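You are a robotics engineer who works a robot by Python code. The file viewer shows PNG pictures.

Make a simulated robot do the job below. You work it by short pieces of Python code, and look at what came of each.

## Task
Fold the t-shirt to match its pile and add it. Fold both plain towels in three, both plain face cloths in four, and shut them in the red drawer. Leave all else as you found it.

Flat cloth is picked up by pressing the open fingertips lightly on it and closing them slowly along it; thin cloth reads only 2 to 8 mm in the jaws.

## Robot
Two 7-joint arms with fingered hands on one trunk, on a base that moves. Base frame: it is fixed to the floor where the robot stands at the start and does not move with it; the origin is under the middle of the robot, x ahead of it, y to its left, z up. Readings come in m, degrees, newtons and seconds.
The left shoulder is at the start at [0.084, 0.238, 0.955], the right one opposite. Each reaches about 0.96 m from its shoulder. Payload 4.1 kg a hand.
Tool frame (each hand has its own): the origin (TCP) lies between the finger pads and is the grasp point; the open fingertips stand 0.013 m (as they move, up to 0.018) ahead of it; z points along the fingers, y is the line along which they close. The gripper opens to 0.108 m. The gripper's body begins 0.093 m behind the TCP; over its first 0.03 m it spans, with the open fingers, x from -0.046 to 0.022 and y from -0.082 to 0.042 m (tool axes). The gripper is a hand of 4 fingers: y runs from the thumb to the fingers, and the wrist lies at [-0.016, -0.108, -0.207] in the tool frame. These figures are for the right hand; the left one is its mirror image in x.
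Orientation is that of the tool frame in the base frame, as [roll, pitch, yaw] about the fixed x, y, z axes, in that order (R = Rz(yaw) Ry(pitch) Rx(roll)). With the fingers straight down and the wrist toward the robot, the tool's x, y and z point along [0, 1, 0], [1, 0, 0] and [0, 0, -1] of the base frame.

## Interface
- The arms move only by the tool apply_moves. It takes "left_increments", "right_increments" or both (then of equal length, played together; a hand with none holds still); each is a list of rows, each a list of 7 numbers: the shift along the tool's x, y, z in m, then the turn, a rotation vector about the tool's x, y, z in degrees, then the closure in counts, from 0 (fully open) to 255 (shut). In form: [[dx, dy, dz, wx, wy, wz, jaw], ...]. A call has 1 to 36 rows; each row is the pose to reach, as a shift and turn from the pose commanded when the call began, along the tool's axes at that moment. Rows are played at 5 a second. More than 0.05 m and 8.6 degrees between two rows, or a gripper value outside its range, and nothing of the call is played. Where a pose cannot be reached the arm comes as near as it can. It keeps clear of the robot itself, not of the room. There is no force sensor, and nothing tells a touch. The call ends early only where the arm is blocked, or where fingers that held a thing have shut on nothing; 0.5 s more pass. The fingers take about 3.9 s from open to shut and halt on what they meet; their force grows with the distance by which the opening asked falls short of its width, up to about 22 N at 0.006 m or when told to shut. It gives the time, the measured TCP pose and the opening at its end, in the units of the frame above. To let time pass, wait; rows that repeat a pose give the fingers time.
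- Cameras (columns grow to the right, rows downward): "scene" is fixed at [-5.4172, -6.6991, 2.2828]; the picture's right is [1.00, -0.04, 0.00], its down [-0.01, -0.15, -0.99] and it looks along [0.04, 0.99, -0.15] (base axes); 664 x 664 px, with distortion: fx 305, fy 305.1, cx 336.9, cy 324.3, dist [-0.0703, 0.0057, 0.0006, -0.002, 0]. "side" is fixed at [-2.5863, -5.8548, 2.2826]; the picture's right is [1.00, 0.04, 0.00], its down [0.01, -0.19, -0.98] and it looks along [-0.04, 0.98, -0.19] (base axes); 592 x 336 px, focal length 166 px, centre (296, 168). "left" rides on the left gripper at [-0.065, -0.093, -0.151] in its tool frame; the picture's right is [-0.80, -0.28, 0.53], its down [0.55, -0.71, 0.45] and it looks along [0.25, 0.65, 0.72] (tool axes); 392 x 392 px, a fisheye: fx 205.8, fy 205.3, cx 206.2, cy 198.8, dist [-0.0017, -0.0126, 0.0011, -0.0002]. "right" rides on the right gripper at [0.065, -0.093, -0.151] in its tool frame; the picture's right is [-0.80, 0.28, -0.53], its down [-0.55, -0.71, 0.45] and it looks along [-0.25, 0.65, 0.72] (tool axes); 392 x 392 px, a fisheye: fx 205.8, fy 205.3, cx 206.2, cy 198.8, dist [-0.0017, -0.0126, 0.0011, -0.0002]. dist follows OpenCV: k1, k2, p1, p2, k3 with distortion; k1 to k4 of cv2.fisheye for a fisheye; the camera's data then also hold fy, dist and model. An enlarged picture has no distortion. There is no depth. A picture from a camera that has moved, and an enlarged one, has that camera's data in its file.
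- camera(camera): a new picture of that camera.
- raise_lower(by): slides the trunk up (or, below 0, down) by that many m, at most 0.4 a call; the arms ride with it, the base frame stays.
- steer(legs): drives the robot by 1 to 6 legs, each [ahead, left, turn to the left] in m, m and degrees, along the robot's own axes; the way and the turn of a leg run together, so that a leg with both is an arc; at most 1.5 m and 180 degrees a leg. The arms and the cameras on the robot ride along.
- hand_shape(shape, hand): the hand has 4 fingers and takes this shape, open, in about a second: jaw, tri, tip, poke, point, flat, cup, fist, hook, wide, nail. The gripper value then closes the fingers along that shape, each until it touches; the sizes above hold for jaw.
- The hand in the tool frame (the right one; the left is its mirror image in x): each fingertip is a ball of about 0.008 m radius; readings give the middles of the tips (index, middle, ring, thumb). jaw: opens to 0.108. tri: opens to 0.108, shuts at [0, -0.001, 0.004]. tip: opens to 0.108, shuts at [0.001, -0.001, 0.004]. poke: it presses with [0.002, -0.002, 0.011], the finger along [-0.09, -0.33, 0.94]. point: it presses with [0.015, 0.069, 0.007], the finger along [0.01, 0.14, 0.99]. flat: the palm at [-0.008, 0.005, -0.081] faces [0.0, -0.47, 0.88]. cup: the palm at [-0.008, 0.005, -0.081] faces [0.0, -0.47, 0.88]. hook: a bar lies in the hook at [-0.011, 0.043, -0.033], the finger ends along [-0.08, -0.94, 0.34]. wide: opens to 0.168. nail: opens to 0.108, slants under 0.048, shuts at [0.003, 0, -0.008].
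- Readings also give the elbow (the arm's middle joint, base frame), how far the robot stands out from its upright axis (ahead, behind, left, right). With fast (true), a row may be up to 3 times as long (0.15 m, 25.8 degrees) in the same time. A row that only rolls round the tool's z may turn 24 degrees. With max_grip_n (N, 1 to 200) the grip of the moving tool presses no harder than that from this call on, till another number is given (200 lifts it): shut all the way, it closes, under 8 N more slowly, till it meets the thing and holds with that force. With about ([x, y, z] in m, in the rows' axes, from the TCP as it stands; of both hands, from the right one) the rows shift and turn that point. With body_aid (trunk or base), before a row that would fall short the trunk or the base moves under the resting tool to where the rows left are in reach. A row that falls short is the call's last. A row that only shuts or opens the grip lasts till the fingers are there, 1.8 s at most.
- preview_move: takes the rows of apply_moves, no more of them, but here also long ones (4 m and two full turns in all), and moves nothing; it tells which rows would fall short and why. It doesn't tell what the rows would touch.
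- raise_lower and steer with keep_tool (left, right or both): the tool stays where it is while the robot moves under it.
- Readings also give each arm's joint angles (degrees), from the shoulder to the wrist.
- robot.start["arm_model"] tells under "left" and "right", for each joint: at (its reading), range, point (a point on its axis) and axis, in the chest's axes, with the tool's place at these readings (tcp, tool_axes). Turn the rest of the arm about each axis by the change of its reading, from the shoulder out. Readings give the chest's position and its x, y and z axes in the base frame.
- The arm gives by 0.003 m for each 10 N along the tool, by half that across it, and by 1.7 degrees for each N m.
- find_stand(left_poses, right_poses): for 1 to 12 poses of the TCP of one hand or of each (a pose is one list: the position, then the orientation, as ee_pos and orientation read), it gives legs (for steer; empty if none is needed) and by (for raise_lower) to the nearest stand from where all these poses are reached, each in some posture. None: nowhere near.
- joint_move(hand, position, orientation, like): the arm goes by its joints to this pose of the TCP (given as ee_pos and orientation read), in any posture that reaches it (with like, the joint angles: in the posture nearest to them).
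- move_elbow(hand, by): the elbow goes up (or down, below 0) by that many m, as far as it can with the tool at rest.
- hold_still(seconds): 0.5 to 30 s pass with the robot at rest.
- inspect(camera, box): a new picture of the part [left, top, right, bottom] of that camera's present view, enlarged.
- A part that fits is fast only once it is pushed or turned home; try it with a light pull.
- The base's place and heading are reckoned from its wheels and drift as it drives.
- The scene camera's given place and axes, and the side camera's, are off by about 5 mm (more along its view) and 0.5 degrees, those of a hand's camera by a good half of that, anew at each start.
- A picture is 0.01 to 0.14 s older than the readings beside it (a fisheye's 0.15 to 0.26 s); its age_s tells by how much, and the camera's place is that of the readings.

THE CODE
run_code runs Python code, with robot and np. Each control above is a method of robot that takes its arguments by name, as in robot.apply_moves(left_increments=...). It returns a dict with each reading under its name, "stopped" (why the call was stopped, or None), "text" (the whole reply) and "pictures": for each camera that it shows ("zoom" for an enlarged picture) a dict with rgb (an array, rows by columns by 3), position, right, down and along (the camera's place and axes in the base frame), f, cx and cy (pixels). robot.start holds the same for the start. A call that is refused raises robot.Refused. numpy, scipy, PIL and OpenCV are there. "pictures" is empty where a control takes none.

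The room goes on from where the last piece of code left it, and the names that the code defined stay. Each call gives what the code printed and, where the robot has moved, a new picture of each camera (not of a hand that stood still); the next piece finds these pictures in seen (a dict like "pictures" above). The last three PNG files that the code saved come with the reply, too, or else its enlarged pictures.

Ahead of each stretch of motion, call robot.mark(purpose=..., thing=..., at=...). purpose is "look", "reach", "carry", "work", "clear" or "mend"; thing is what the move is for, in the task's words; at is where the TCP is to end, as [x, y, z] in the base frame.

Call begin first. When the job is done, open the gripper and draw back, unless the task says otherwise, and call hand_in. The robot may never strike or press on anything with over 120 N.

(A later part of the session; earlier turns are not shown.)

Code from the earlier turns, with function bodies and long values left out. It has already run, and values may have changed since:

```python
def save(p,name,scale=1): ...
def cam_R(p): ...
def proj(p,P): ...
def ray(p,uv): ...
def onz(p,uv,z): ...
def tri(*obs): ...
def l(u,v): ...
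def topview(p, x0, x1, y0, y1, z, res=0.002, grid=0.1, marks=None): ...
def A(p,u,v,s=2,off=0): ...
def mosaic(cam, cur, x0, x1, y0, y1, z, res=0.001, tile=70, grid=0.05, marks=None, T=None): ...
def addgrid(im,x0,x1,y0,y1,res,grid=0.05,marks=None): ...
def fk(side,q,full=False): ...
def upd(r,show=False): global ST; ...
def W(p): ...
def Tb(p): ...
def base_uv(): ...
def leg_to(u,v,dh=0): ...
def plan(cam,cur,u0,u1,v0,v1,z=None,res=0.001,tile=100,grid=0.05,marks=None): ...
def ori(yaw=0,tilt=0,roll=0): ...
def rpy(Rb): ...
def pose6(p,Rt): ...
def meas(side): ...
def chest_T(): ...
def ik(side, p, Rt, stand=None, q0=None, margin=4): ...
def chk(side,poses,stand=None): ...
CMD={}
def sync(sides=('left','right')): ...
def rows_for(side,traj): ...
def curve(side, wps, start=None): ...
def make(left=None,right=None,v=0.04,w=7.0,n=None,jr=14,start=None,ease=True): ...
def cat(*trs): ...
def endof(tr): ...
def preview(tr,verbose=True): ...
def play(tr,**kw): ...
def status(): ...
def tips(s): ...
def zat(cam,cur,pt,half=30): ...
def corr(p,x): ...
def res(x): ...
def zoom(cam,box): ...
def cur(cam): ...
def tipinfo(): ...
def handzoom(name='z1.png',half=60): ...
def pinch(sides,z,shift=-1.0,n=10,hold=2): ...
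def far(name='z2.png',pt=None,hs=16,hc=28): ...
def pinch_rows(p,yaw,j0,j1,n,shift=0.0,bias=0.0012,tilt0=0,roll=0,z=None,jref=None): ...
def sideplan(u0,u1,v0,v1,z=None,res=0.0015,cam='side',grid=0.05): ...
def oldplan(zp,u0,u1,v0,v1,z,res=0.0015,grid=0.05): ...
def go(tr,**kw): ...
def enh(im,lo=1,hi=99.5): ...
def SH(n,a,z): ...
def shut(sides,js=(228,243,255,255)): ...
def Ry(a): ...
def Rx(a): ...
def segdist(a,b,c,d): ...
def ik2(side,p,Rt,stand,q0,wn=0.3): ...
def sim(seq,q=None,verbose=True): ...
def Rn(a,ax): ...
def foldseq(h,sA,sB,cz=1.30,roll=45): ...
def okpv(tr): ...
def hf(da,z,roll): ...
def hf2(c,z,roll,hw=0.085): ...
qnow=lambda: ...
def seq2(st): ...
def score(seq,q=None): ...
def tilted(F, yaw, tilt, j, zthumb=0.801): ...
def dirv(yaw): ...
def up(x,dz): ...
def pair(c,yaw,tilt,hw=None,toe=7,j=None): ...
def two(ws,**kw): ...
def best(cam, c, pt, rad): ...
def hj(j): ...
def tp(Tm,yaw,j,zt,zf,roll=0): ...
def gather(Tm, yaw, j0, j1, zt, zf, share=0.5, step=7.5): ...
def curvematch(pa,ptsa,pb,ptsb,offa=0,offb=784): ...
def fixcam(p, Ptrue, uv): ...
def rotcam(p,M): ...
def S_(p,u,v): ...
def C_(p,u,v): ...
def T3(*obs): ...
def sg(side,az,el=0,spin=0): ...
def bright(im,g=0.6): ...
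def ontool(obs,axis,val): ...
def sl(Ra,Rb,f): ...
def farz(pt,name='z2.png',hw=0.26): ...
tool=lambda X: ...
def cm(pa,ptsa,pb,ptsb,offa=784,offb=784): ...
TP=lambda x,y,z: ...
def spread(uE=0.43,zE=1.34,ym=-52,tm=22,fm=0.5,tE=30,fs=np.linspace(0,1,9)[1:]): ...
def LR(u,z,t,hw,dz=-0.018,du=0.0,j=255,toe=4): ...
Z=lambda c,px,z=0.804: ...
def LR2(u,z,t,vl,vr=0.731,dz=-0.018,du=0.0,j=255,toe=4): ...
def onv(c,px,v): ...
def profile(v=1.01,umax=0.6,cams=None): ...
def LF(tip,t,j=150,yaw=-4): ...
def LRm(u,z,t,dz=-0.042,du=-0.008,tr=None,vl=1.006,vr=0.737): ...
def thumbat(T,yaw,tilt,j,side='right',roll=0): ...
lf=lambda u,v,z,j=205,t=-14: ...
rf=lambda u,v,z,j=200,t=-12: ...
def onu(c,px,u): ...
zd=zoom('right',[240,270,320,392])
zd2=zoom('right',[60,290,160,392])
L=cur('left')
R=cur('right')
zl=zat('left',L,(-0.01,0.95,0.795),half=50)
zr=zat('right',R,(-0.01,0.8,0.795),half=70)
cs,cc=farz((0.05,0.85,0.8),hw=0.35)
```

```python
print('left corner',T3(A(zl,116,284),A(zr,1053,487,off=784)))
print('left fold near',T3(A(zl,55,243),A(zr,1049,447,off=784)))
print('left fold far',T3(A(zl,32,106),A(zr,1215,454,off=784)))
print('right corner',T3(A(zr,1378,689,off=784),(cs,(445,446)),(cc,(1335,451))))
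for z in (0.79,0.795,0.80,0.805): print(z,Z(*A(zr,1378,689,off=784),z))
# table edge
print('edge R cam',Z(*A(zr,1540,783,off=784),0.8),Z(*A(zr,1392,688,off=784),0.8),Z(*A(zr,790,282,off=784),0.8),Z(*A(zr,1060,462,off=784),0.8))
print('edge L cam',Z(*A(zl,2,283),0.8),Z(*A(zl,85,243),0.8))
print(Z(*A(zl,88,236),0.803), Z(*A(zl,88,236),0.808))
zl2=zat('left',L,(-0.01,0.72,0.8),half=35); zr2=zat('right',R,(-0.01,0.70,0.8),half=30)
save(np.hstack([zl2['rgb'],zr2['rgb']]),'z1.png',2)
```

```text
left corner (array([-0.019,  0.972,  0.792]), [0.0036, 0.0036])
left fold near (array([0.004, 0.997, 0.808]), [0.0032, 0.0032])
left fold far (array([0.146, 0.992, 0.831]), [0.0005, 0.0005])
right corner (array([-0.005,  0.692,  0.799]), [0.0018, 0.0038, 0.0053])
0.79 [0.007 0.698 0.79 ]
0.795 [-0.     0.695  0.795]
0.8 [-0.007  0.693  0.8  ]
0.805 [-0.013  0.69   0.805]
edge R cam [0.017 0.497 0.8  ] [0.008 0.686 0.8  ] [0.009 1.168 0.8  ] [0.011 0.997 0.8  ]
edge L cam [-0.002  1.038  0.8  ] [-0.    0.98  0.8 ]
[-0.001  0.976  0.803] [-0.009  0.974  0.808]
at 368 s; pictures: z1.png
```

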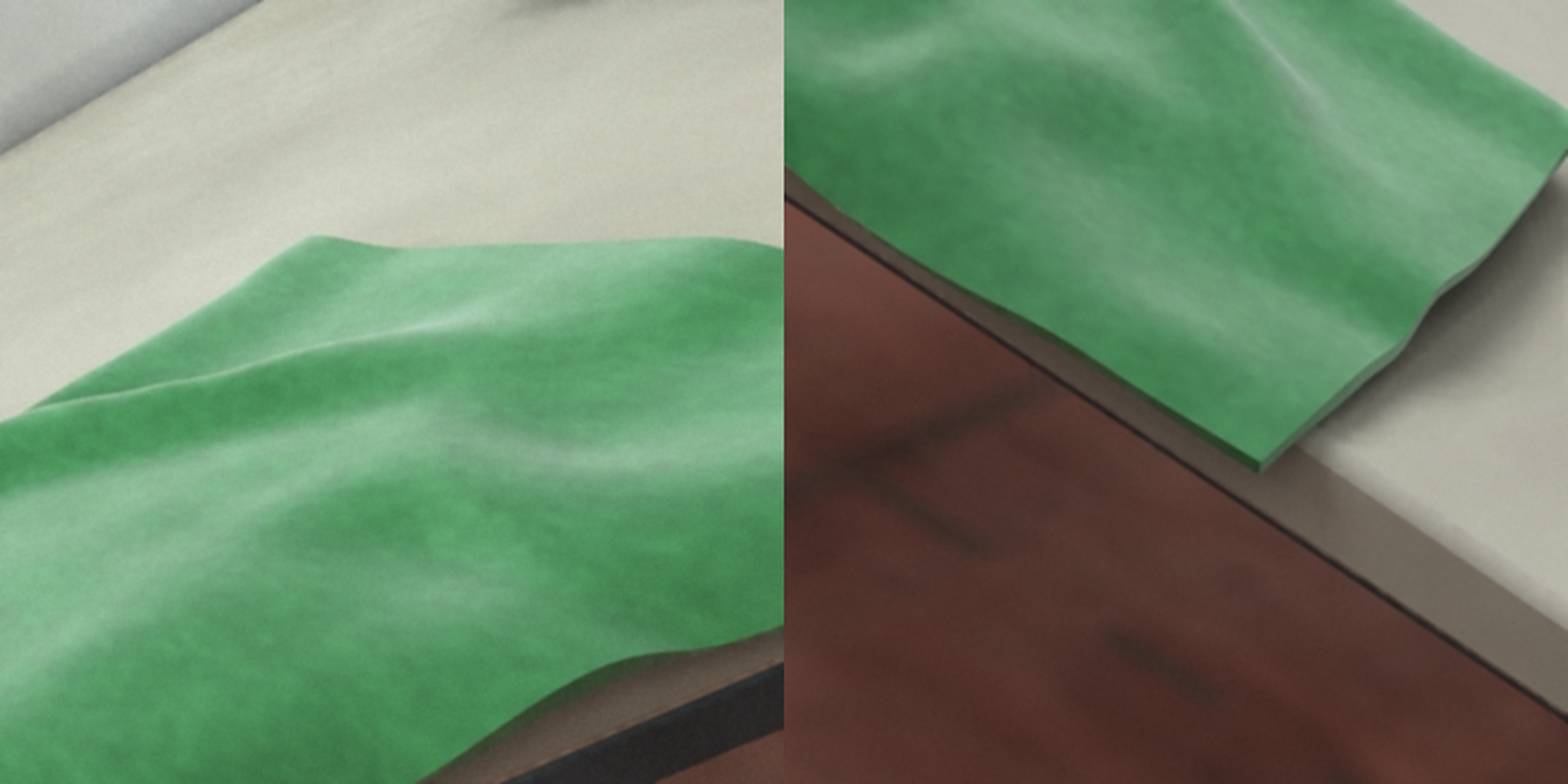

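```python
print([ (j['range']) for j in robot.start['arm_model']['right']['joints']] if 'joints' in robot.start['arm_model']['right'] else robot.start['arm_model']['right'].keys())
def fingat(F,yaw,tilt,j,side='right'):
    R_=ori(yaw,tilt); return (np.array(F)-R_@[0,hj(j),0.004],R_,j)
def PR(u,z,t,vc=0.31,hw=0.126,j=255,toe=4,dz=0,du=0): return ((np.array([u,vc+hw,z]),ori(-toe,t),j),(np.array([u+du,vc-hw,z+dz]),ori(toe,t),j))
st=(*base_uv(),1.28)
gl=thumbat((-0.045,0.952,0.770),-4,58,160,'left'); gr=thumbat((-0.035,0.712,0.772),4,55,165)
w,q=sim([(st,gl,gr)],q=qnow())
w,q=sim([(st,*PR(0.0,0.95,50,0.832)),(st,*PR(0.02,1.15,45,0.832)),(st,*PR(-0.02,1.32,45,0.832))],q=q)
a=-0.24; F=0.637
path=[(a+0.015,F+0.49,35),(a+0.06,F+0.45,32),(a+0.12,F+0.408,28),(a+0.193,F+0.33,25),(a+0.11,F+0.30,20),(a+0.0,F+0.19,12),(a-0.037,F+0.114,8),(a+0.063,F+0.096,4),(a+0.15,F+0.028,-3)]
for bu,ch in ((-0.76,1.28),(-0.80,1.28),(-0.80,1.15),(-0.84,1.2)):
    print(bu,ch); s2=(bu,0.31,0,ch)
    sim([(s2,*PR(bu+0.56,1.30,45))]+[(s2,*PR(*p)) for p in path],q=q)
```

```text
dict_keys(['at', 'range', 'point', 'axis', 'slides', 'tcp', 'tool_axes'])
 L e0.000 [ 31  35 -98  85 -67 -85 132] elb[-0.3   1.25  1.  ] R e0.000 [  41   36 -110   87  -56  -90  136] elb[-0.26  0.42  1.04] d=0.24
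 L e0.000 [ 36  47 -86 115 -50 -80 108] elb[-0.28  1.31  1.07] R e0.000 [  50   49 -102  116  -45  -87  119] elb[-0.24  0.36  1.12] d=0.26
 L e0.000 [ 50  52 -68 138 -18 -89  86] elb[-0.22  1.32  1.15] R e0.000 [ 63  59 -84 139 -16 -89 100] elb[-0.22  0.34  1.23] d=0.26
 L e0.002 [  53  -19   -5  140  -30 -107   -7] elb[-0.22  0.9   1.07] R e0.003 [  54  -19   -4  140  -28 -107   -8] elb[-0.22  0.77  1.07] d=0.13
-0.76 1.28
 L e0.008 [  49  -19   -7  140  -30 -104   -6] elb[-0.42  0.38  1.05] R e0.007 [  49  -19   -7  140  -30 -104   -6] elb[-0.42  0.24  1.05] d=0.14
 L e0.015 [ 15 -19 -22 140 -31 -87  -1] elb[-0.57  0.41  0.94] R e0.014 [ 15 -19 -22 140 -31 -87  -1] elb[-0.57  0.21  0.94] d=0.20
 L e0.000 [ 15 -12 -18 134 -22 -83   5] elb[-0.56  0.45  0.93] R e0.000 [ 15 -12 -18 134 -22 -83   5] elb[-0.56  0.17  0.93] d=0.26
 L e0.000 [ 19  -6 -16 122 -17 -78  12] elb[-0.54  0.49  0.93] R e0.000 [ 19  -6 -16 122 -17 -78  12] elb[-0.54  0.13  0.93] d=0.26
 L e0.000 [ 22  -1 -15 103 -13 -64  19] elb[-0.51  0.52  0.93] R e0.000 [ 22  -1 -15 103 -13 -65  19] elb[-0.51  0.1   0.93] d=0.26
 L e0.000 [ 12   1 -22 115 -15 -72  21] elb[-0.57  0.54  0.91] R e0.000 [ 13   1 -22 114 -15 -72  21] elb[-0.57  0.08  0.91] d=0.26
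 L e0.000 [ -4   6 -31 117 -19 -67  28] elb[-0.69  0.57  0.9 ] R e0.000 [ -4   6 -31 117 -19 -67  28] elb[-0.68  0.05  0.89] d=0.25
 L e0.000 [ -9   8 -34 110 -21 -59  33] elb[-0.72  0.59  0.9 ] R e0.000 [ -9   8 -34 110 -21 -60  34] elb[-0.72  0.03  0.9 ] d=0.25
 L e0.000 [  7   8 -30  95 -11 -61  33] elb[-0.61  0.58  0.9 ] R e0.000 [  7   8 -31  95 -11 -61  34] elb[-0.61  0.03  0.9 ] d=0.25
 L e0.000 [ 24   8 -33  64   0 -51  37] elb[-0.5   0.57  0.94] R e0.000 [ 24   8 -34  64   0 -51  37] elb[-0.5   0.05  0.94] d=0.25
-0.8 1.28
 L e0.008 [  49  -19   -7  140  -30 -104   -6] elb[-0.46  0.38  1.05] R e0.007 [  49  -19   -7  140  -30 -104   -6] elb[-0.46  0.24  1.05] d=0.14
 L e0.000 [ 19 -15 -17 137 -23 -86   1] elb[-0.59  0.43  0.94] R e0.000 [ 19 -14 -17 137 -24 -86   2] elb[-0.58  0.18  0.94] d=0.25
 L e0.000 [ 19  -9 -15 128 -19 -80   8] elb[-0.58  0.47  0.93] R e0.000 [ 20  -9 -16 128 -19 -81   9] elb[-0.57  0.15  0.93] d=0.26
 L e0.000 [ 23  -4 -14 115 -14 -75  14] elb[-0.55  0.5   0.94] R e0.000 [ 24  -3 -15 115 -15 -75  15] elb[-0.55  0.11  0.94] d=0.26
 L e0.000 [ 27   1 -15  96 -11 -61  21] elb[-0.52  0.53  0.95] R e0.000 [ 27   2 -15  96 -11 -62  22] elb[-0.52  0.08  0.95] d=0.26
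 L e0.000 [ 18   3 -21 108 -12 -70  24] elb[-0.58  0.55  0.92] R e0.000 [ 18   4 -22 108 -12 -70  25] elb[-0.58  0.06  0.92] d=0.26
 L e0.000 [  2   8 -31 112 -16 -67  31] elb[-0.68  0.59  0.9 ] R e0.000 [  3   9 -31 112 -16 -67  32] elb[-0.68  0.03  0.9 ] d=0.25
 L e0.000 [ -2  10 -34 106 -18 -60  37] elb[-0.71  0.6   0.9 ] R e0.000 [ -2  11 -35 106 -18 -60  37] elb[-0.71  0.02  0.9 ] d=0.25
 L e0.000 [ 12   7 -29  88  -9 -59  33] elb[-0.61  0.58  0.91] R e0.000 [ 13   9 -31  88  -8 -59  36] elb[-0.61  0.03  0.91] d=0.25
 L e0.000 [ 31   7 -35  53   5 -46  37] elb[-0.5   0.56  0.97] R e0.000 [ 31   8 -35  53   5 -46  38] elb[-0.5   0.06  0.97] d=0.25
-0.8 1.15
 L e0.013 [  74  -19    7  132  -32 -111  -12] elb[-0.4   0.35  1.05] R e0.013 [  74  -19    7  132  -32 -111  -11] elb[-0.4   0.27  1.05] d=0.08
 L e0.000 [  47  -19   -4  137  -27 -108   -6] elb[-0.46  0.38  0.91] R e0.000 [  47  -19   -5  137  -27 -108   -6] elb[-0.46  0.23  0.91] d=0.15
 L e0.000 [  42  -14   -5  130  -20 -101    1] elb[-0.47  0.42  0.88] R e0.000 [  42  -14   -6  130  -21 -101    1] elb[-0.47  0.2   0.88] d=0.22
 L e0.000 [ 41  -8  -5 119 -14 -94   7] elb[-0.46  0.46  0.88] R e0.000 [ 41  -8  -6 119 -14 -94   7] elb[-0.46  0.16  0.88] d=0.26
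 L e0.000 [ 39  -1  -8 103  -9 -79  15] elb[-0.46  0.51  0.87] R e0.000 [ 39  -2  -8 103  -9 -79  15] elb[-0.46  0.12  0.87] d=0.26
 L e0.000 [ 30   0 -15 117  -9 -90  18] elb[-0.5   0.52  0.83] R e0.000 [ 30   0 -15 116 -10 -90  17] elb[-0.5   0.1   0.83] d=0.26
 L e0.000 [ 11   3 -26 126 -13 -90  22] elb[-0.62  0.55  0.78] R e0.000 [ 11   2 -26 126 -13 -90  22] elb[-0.62  0.07  0.78] d=0.25
 L e0.000 [  3   7 -31 124 -14 -83  27] elb[-0.68  0.58  0.77] R e0.000 [  3   7 -31 124 -14 -83  27] elb[-0.68  0.04  0.77] d=0.25
 L e0.000 [ 17   9 -27 106  -3 -80  30] elb[-0.58  0.59  0.79] R e0.000 [ 17   9 -27 106  -4 -81  30] elb[-0.58  0.03  0.79] d=0.25
 L e0.000 [ 30  10 -28  78   6 -70  32] elb[-0.5   0.58  0.84] R e0.000 [ 30  10 -29  78   7 -70  33] elb[-0.5   0.04  0.84] d=0.25
-0.84 1.2
 L e0.005 [  66  -19    2  137  -30 -111  -10] elb[-0.45  0.36  1.05] R e0.005 [  65  -19    2  136  -30 -111  -10] elb[-0.45  0.26  1.05] d=0.10
 L e0.000 [ 38 -18  -5 132 -23 -95  -4] elb[-0.53  0.4   0.92] R e0.000 [ 38 -18  -5 132 -23 -95  -3] elb[-0.53  0.22  0.92] d=0.18
 L e0.000 [ 36 -12  -6 124 -18 -89   3] elb[-0.53  0.44  0.91] R e0.000 [ 36 -12  -6 123 -18 -89   4] elb[-0.53  0.18  0.91] d=0.26
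 L e0.000 [ 37  -6  -6 111 -13 -83  10] elb[-0.52  0.48  0.91] R e0.000 [ 37  -6  -6 111 -13 -83  10] elb[-0.51  0.14  0.91] d=0.26
 L e0.000 [ 38   1 -10  93  -8 -69  19] elb[-0.5   0.52  0.91] R e0.000 [ 38   2 -11  93  -8 -69  20] elb[-0.5   0.09  0.91] d=0.26
 L e0.000 [ 29   3 -16 107  -8 -79  21] elb[-0.55  0.54  0.88] R e0.000 [ 29   3 -17 107  -8 -79  22] elb[-0.55  0.08  0.88] d=0.26
 L e0.000 [ 12   5 -26 116 -11 -79  26] elb[-0.66  0.57  0.83] R e0.000 [ 12   6 -26 116 -11 -80  26] elb[-0.65  0.05  0.83] d=0.25
 L e0.000 [  5   8 -30 112 -12 -73  30] elb[-0.7   0.59  0.82] R e0.000 [  6   9 -31 112 -12 -73  31] elb[-0.7   0.03  0.82] d=0.25
 L e0.000 [ 20   8 -27  93  -3 -70  31] elb[-0.6   0.58  0.85] R e0.000 [ 20   9 -27  93  -3 -70  31] elb[-0.6   0.04  0.85] d=0.25
 L e0.000 [ 37  10 -34  60  11 -56  35] elb[-0.5   0.57  0.91] R e0.000 [ 37  10 -34  60  10 -56  35] elb[-0.5   0.05  0.91] d=0.25
at 368 s; pictures: none, as the robot has not moved
```

```python
robot.mark(purpose='reach',thing='green towel',at=[float(x) for x in W((-0.005,0.83,0.805))])
gl=thumbat((-0.055,0.952,0.770),-4,58,160,'left'); gr=thumbat((-0.045,0.712,0.776),4,55,165)
tr=two([(((-0.075,0.955,0.89),ori(-4,58),155),((-0.12,0.665,0.895),ori(3,38),160)),(gl,gr)],v=0.04)
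go(tr)
handzoom(half=70)
```

```text
left t=372 [-0.0428  0.9481  0.7971] err [ 0.     -0.0005  0.0017] 0.2deg gap 0.04 q [ 30.  35. -97.  86. -68. -86. 130.] elb [-0.31  1.26  1.  ]
right t=372 [-0.0322  0.7144  0.7992] err [-0.     -0.001  -0.0007] 0.4deg gap 0.0364 q [  44.   36. -115.   90.  -53.  -94.  137.] elb [-0.25  0.43  1.05]
at 372 s; pictures: scene, right, left, side, z1.png
```

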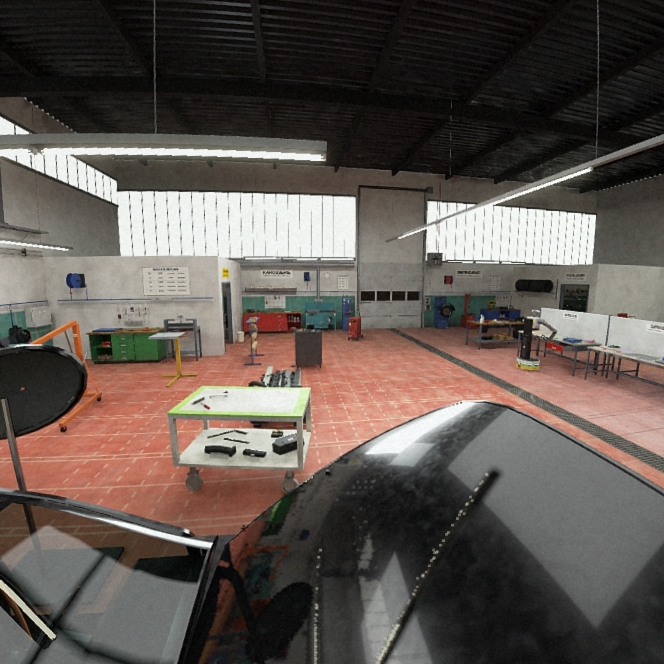

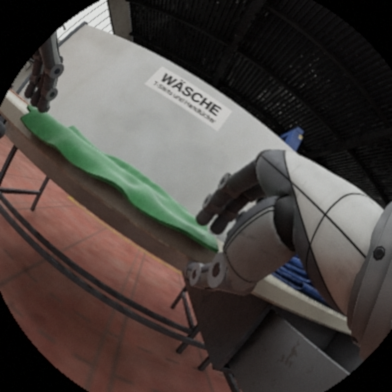

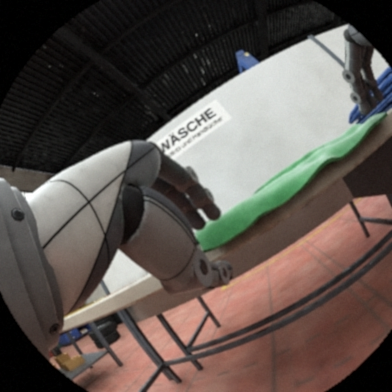

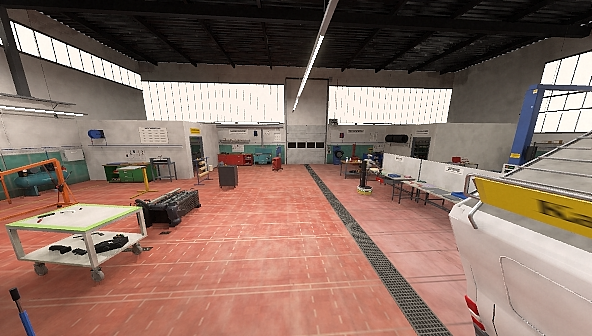

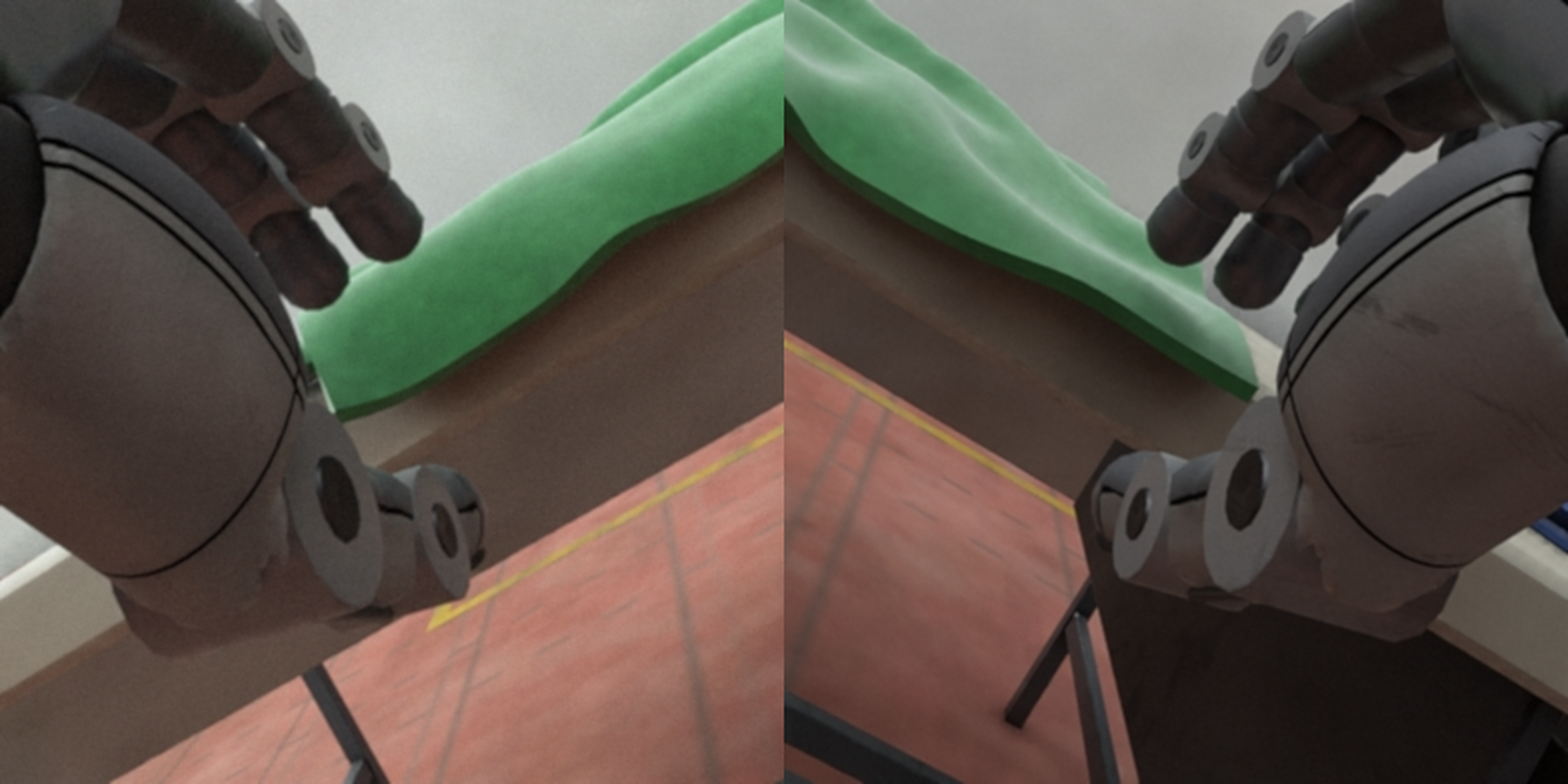

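```python
L1=cur('left'); R1=cur('right')
hl=zat('left',L1,meas('left')[0],half=70); hr=zat('right',R1,meas('right')[0],half=70)
print('left corner top',T3(A(hl,336,410),A(zl,116,281)), T3(A(hl,336,410),A(zl,116,281),A(zr,1053,485,off=784)))
print('right corner top',T3(A(hr,1259,388,off=784),A(zr2,1261,459,off=784)))
print('table edge by R', onu(*A(hr,1262,398,off=784),0.0), onu(*A(hr,1262,398,off=784),0.01))
for px in ((790,222),(1100,420)): print('R slab bottom',onu(*A(hr,*px,off=784),0.0),onu(*A(hr,*px,off=784),0.01))
for px in ((400,440),(780,222),(20,680)): print('L slab bottom',onu(*A(hl,*px),0.0),onu(*A(hl,*px),0.01))
print('L slab top',onu(*A(hl,30,565),0.0),onu(*A(hl,30,565),0.01))
print('R slab top',onu(*A(hr,1530,538,off=784),0.0),onu(*A(hr,1530,538,off=784),0.01))
for px in ((400,393),(500,335),(560,290)): print('L cloth edge',onu(*A(hl,*px),-0.02),onu(*A(hl,*px),-0.012))
print(tips('left'),tips('right'))
```

```text
left corner top (array([-0.023,  0.97 ,  0.792]), [0.0008, 0.0008]) (array([-0.018,  0.971,  0.793]), [0.0011, 0.0035, 0.0042])
right corner top (array([-0.014,  0.692,  0.801]), [0.0017, 0.0017])
table edge by R [0.    0.684 0.798] [0.01  0.68  0.797]
R slab bottom [0.    0.79  0.776] [0.01  0.791 0.775]
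R slab bottom [0.    0.713 0.775] [0.01  0.71  0.773]
L slab bottom [0.    0.967 0.778] [0.01  0.97  0.777]
L slab bottom [0.    0.871 0.776] [0.01  0.87  0.775]
L slab bottom [-0.     1.084  0.776] [0.01  1.092 0.775]
L slab top [0.    1.067 0.799] [0.01  1.074 0.799]
R slab top [0.    0.607 0.804] [0.01  0.599 0.803]
L cloth edge [-0.02   0.956  0.788] [-0.012  0.958  0.788]
L cloth edge [-0.02   0.931  0.788] [-0.012  0.933  0.787]
L cloth edge [-0.02   0.916  0.789] [-0.012  0.917  0.789]
[[-0.0251  0.9383  0.8191]
 [-0.0232  0.9566  0.8187]
 [-0.0264  0.9752  0.8213]
 [-0.0552  0.9508  0.7712]] [[-0.0135  0.7238  0.8179]
 [-0.0134  0.7069  0.819 ]
 [-0.0136  0.6882  0.8209]
 [-0.0454  0.7121  0.7743]]
at 372 s; pictures: 1620_zoom.png, 1621_zoom.png
```

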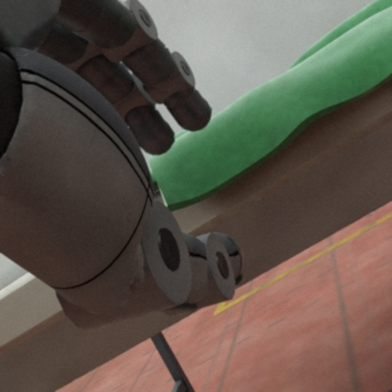

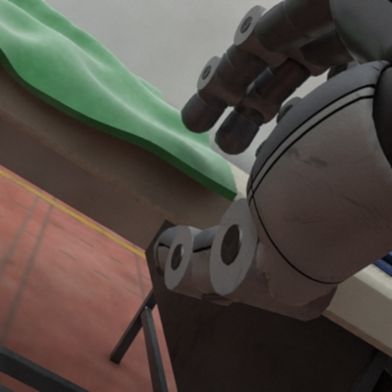

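```python
vl=0.9505; vr=0.7105
Lw=[thumbat((-0.025,vl,0.775),-4,58,160,'left'),thumbat((-0.012,vl,0.778),-4,58,165,'left'),thumbat((-0.0115,vl,0.783),-4,58,180,'left'),thumbat((-0.011,vl,0.792),-4,58,210,'left'),thumbat((-0.0105,vl,0.799),-4,58,235,'left'),thumbat((-0.009,vl,0.803),-4,58,255,'left')]
Rw=[fingat((0.014,vr,0.819),4,55,165),fingat((0.016,vr,0.8115),4,55,165),fingat((0.007,vr,0.8113),4,55,178),fingat((0.004,vr,0.8125),4,55,210),fingat((0.003,vr,0.8145),4,55,235),fingat((0.001,vr,0.816),4,55,255)]
t1=make(left=Lw[:2],right=Rw[:2],v=0.008)
t2=make(left=Lw[2:],right=Rw[2:],v=0.004,jr=11,start=endof(t1),ease=False)
tr=cat(t1,t2); tr={s:x+[x[-1]]*2 for s,x in tr.items()}
print(len(tr['left']))
go(tr); tipinfo(); handzoom(half=60)
```

```text
18
left t=376 [-0.0068  0.9502  0.8122] err [ 0.0005 -0.0002  0.0008] 0.3deg gap 0.0086 q [ 34.  35. -96.  85. -65. -83. 131.] elb [-0.29  1.26  1.01]
right t=376 [-0.0067  0.7091  0.8111] err [ 0.0002 -0.0008 -0.0006] 0.4deg gap 0.0044 q [  46.   37. -115.   90.  -52.  -92.  138.] elb [-0.24  0.43  1.06]
left tips z [0.8121 0.8117 0.8094 0.8007] tool [ 0.0117  0.0039  0.0111  0.0037  0.0068  0.001  -0.0039  0.0004]
right tips z [0.8076 0.808  0.8075 0.7996] tool [ 0.0087  0.0045  0.0081  0.0032  0.0051 -0.0001 -0.0034  0.0013]
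at 376 s; pictures: scene, right, left, side, z1.png
```

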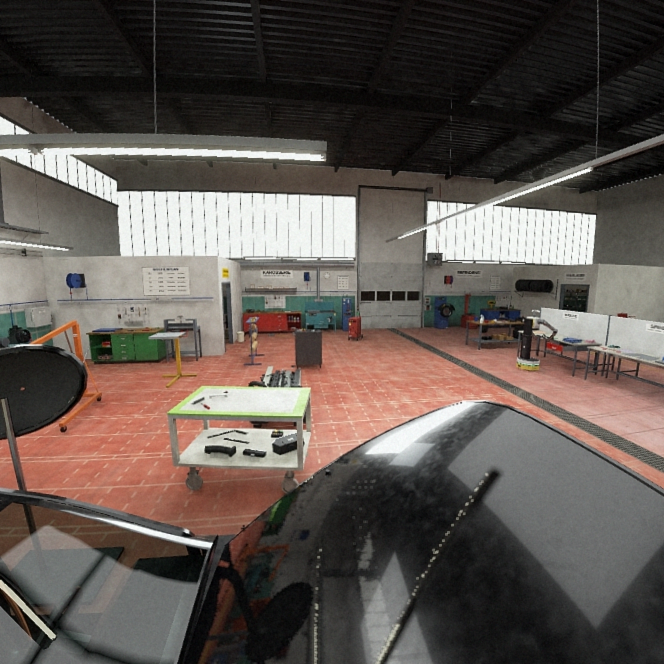

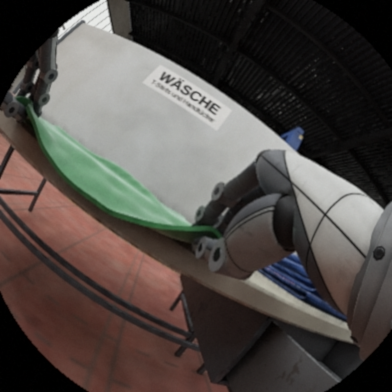

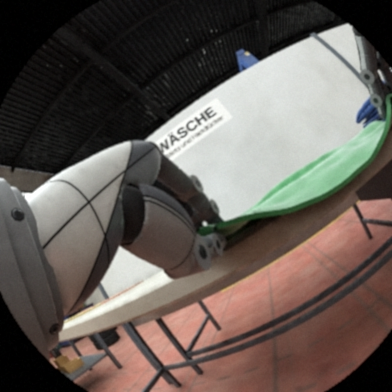

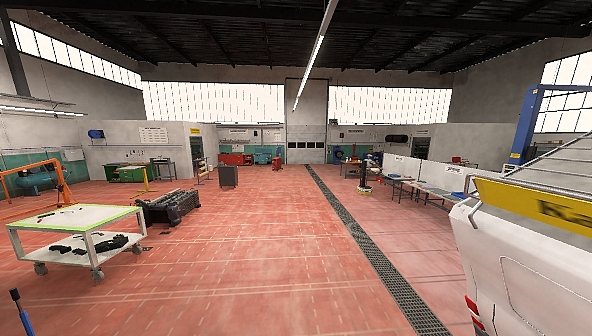

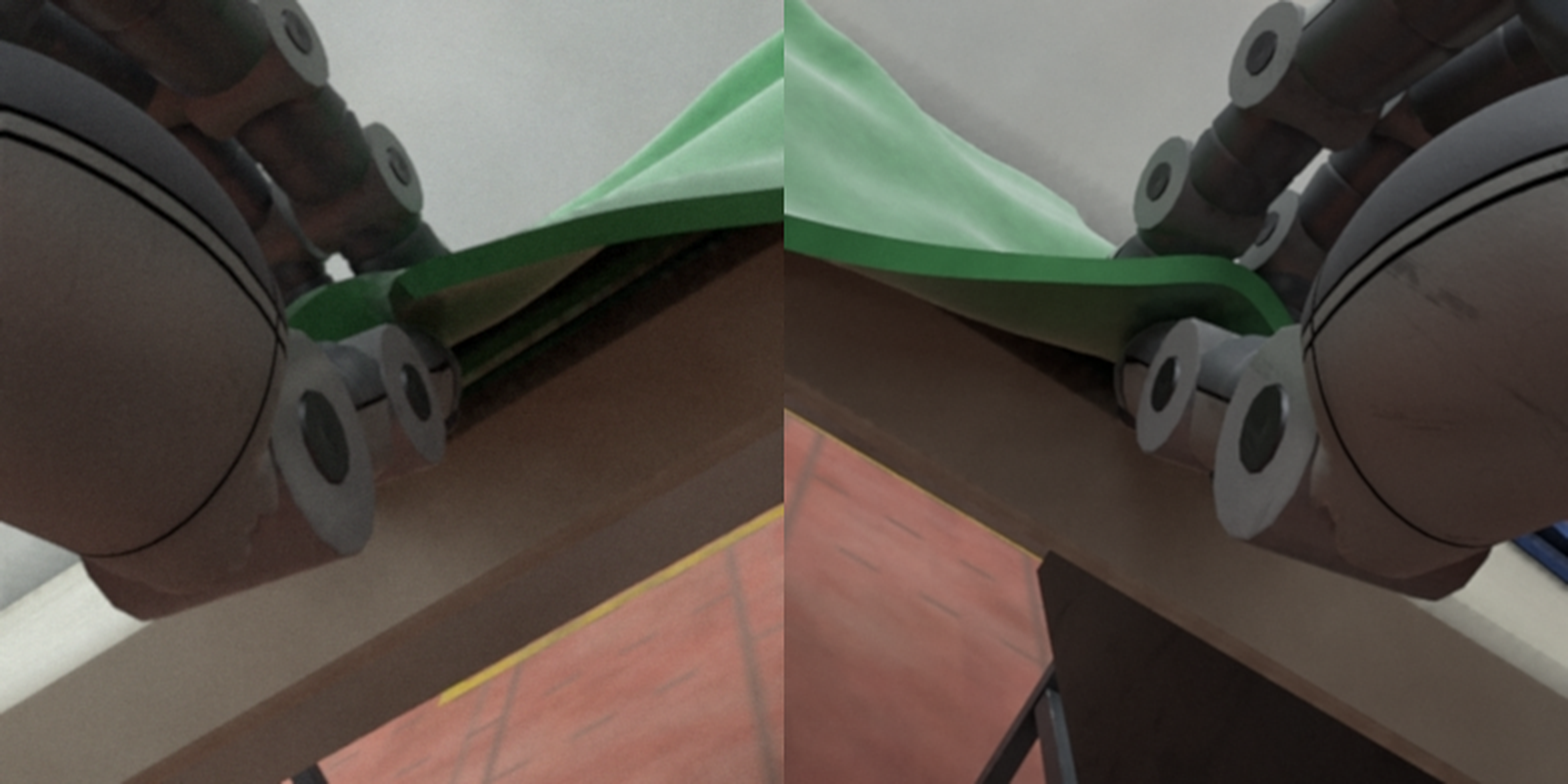

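```python
robot.mark(purpose='carry',thing='green towel',at=[float(x) for x in W((0.08,0.83,1.31))])
t0={s:[(CMD[s][0],CMD[s][1],255)]*2 for s in ('left','right')}
tr=two([PR(-0.003,0.86,54,0.83,0.122),PR(0.03,0.98,48,0.83,0.126),PR(0.07,1.13,44,0.83,0.127),PR(0.085,1.31,42,0.83,0.127)],v=0.035)
go(cat(t0,tr)); tipinfo(); handzoom(half=60); cs,cc=farz((0.08,0.83,1.08),hw=0.35)
```

```text
left t=380 [0.0833 0.9559 1.3116] err [-0.0017 -0.0011  0.0016] 0.5deg gap 0.0083 q [ 78.  60. -64. 132.  16. -85.  88.] elb [-0.19  1.32  1.32]
right t=380 [0.0847 0.7042 1.3105] err [-0.0003  0.0012  0.0005] 0.4deg gap 0.0016 q [ 97.  70. -90. 133.  16. -74. 104.] elb [-0.23  0.35  1.42]
left tips z [1.3086 1.3084 1.3064 1.2999] tool [ 0.0117  0.0039  0.0111  0.0037  0.0059  0.0016 -0.005   0.0005]
right tips z [1.3053 1.3056 1.3046 1.2991] tool [ 0.0105  0.0057  0.0081  0.0032  0.0029 -0.0002 -0.0033  0.0016]
at 382 s; pictures: scene, right, left, side, z1.png, z2.png
```

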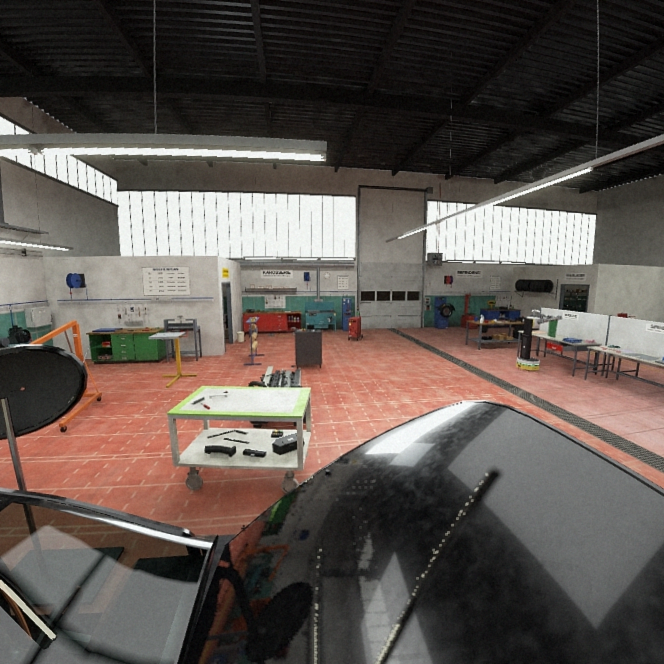

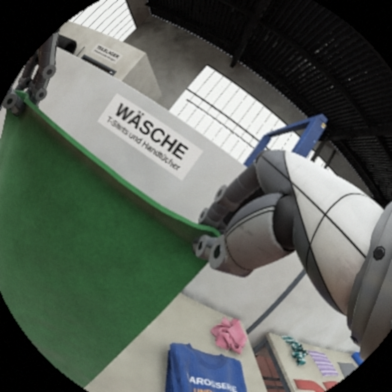

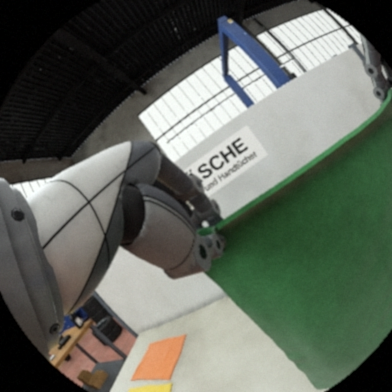

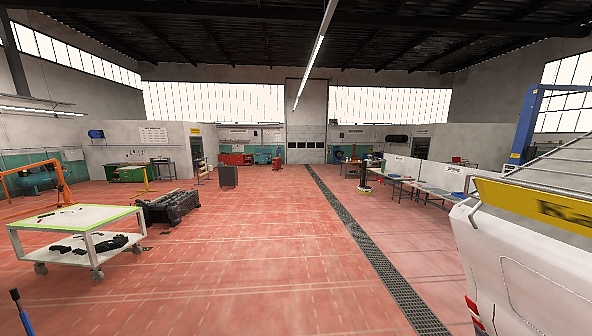

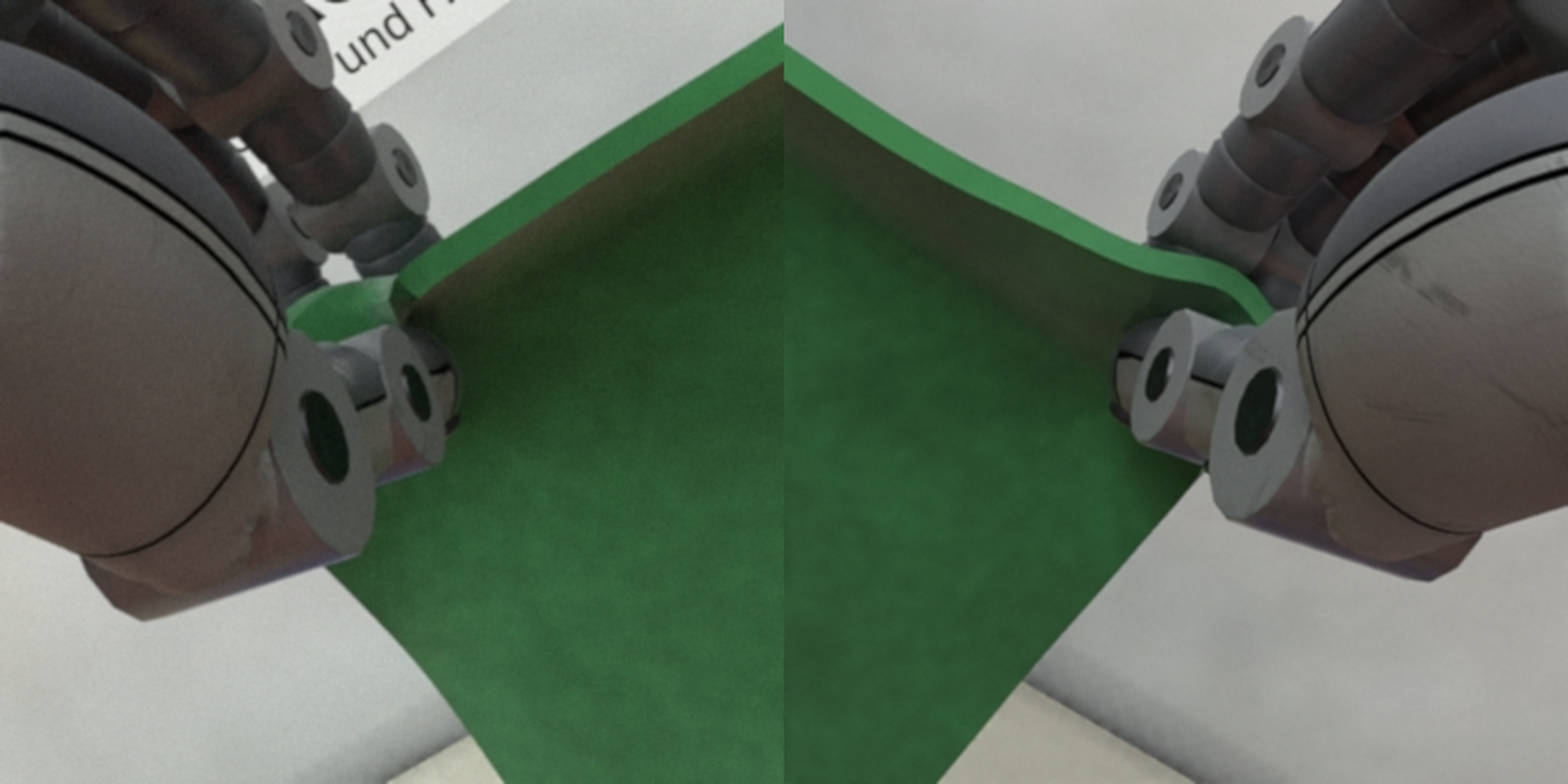

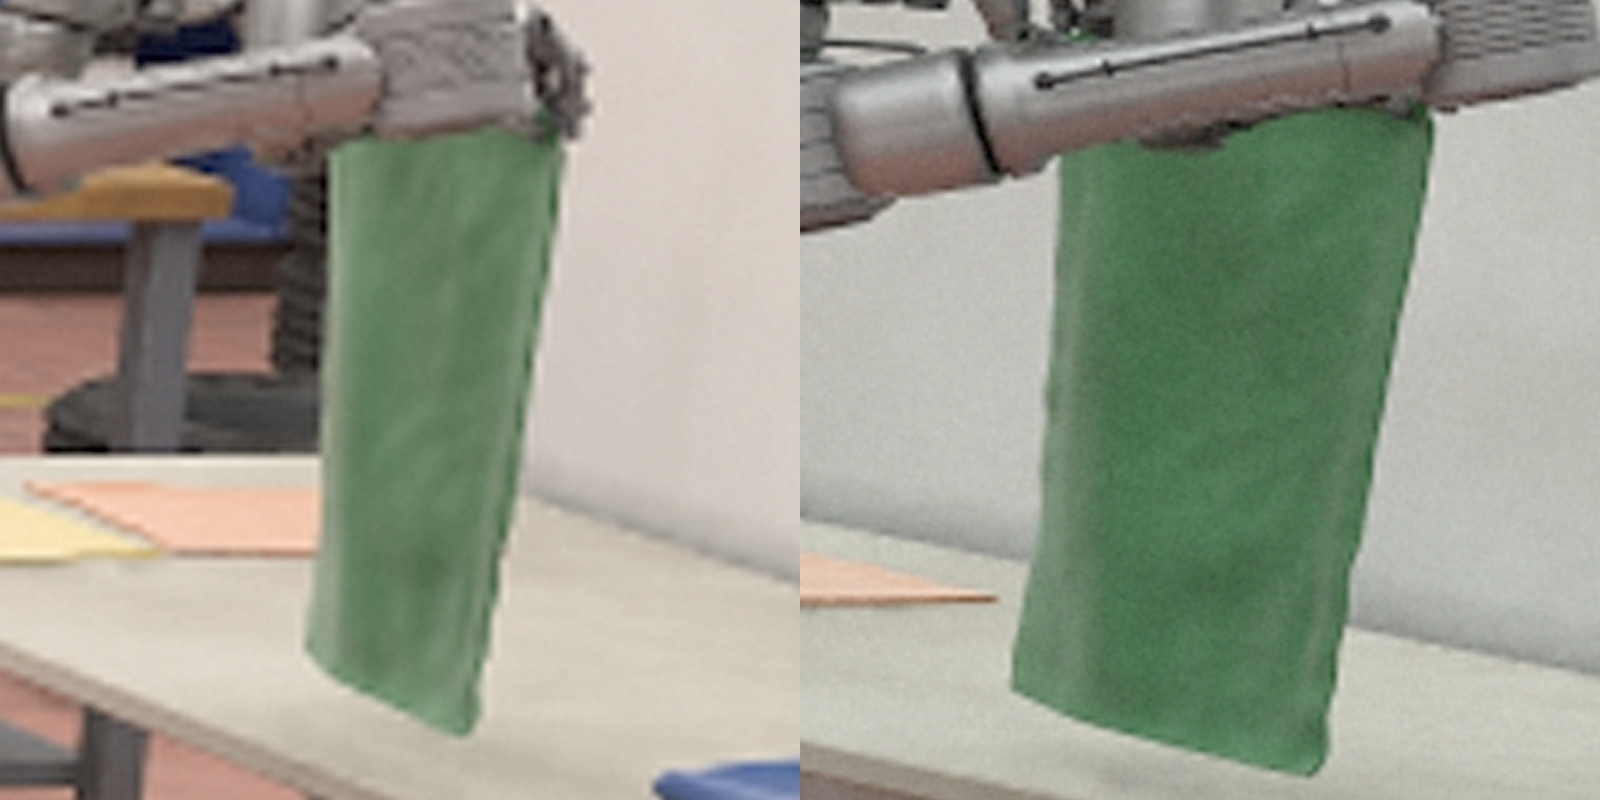

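```python
print(T3((cs,(305,652)),(cc,(1013,690))),T3((cs,(470,738)),(cc,(1318,777))))
print(onv(cs,(305,652),0.975),onv(cc,(1013,690),0.975),onv(cs,(470,738),0.685),onv(cc,(1318,777),0.685))
robot.mark(purpose='carry',thing='green towel',at=[float(x) for x in W((-0.155,0.31,1.31))])
l1=leg_to(-0.77,0.68); l2=leg_to(-0.82,0.32); print(l1,l2)
# second leg in the robot's axes after the first
h=np.radians(base_uv()[2]); 
legs=[l1,[-0.05,-0.36,0.0]]
r=upd(robot.steer(legs=legs)); sync(); print(r['stopped'],base_uv()); status()
L=cur('left'); R=cur('right'); cs,cc=farz((-0.16,0.31,0.9),hw=0.42)
```

```text
(array([0.137, 1.014, 0.838]), [0.0012, 0.0012]) (array([0.094, 0.718, 0.834]), [0.0027, 0.0027])
[0.113 0.975 0.848] [0.099 0.975 0.845] [0.072 0.685 0.845] [0.061 0.685 0.839]
[-0.1893710961331929, -0.1603317329777871, 0.4999999999999999] [-0.23779998249618203, -0.5205476145007384, 0.4999999999999999]
None (np.float64(-0.8245281813002234), np.float64(0.32549004322981334), np.float64(-1.0999999999999996))
left t=386 [-0.1624  0.4312  1.3113] err [0. 0. 0.] 0.0deg gap 0.0083 q [ 78.  60. -64. 132.  16. -86.  88.] elb [-0.43  0.79  1.32]
right t=386 [-0.1625  0.1795  1.3096] err [0. 0. 0.] 0.0deg gap 0.0016 q [ 97.  69. -90. 133.  16. -74. 103.] elb [-0.48 -0.17  1.42]
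at 386 s; pictures: scene, right, left, side, z2.png
```

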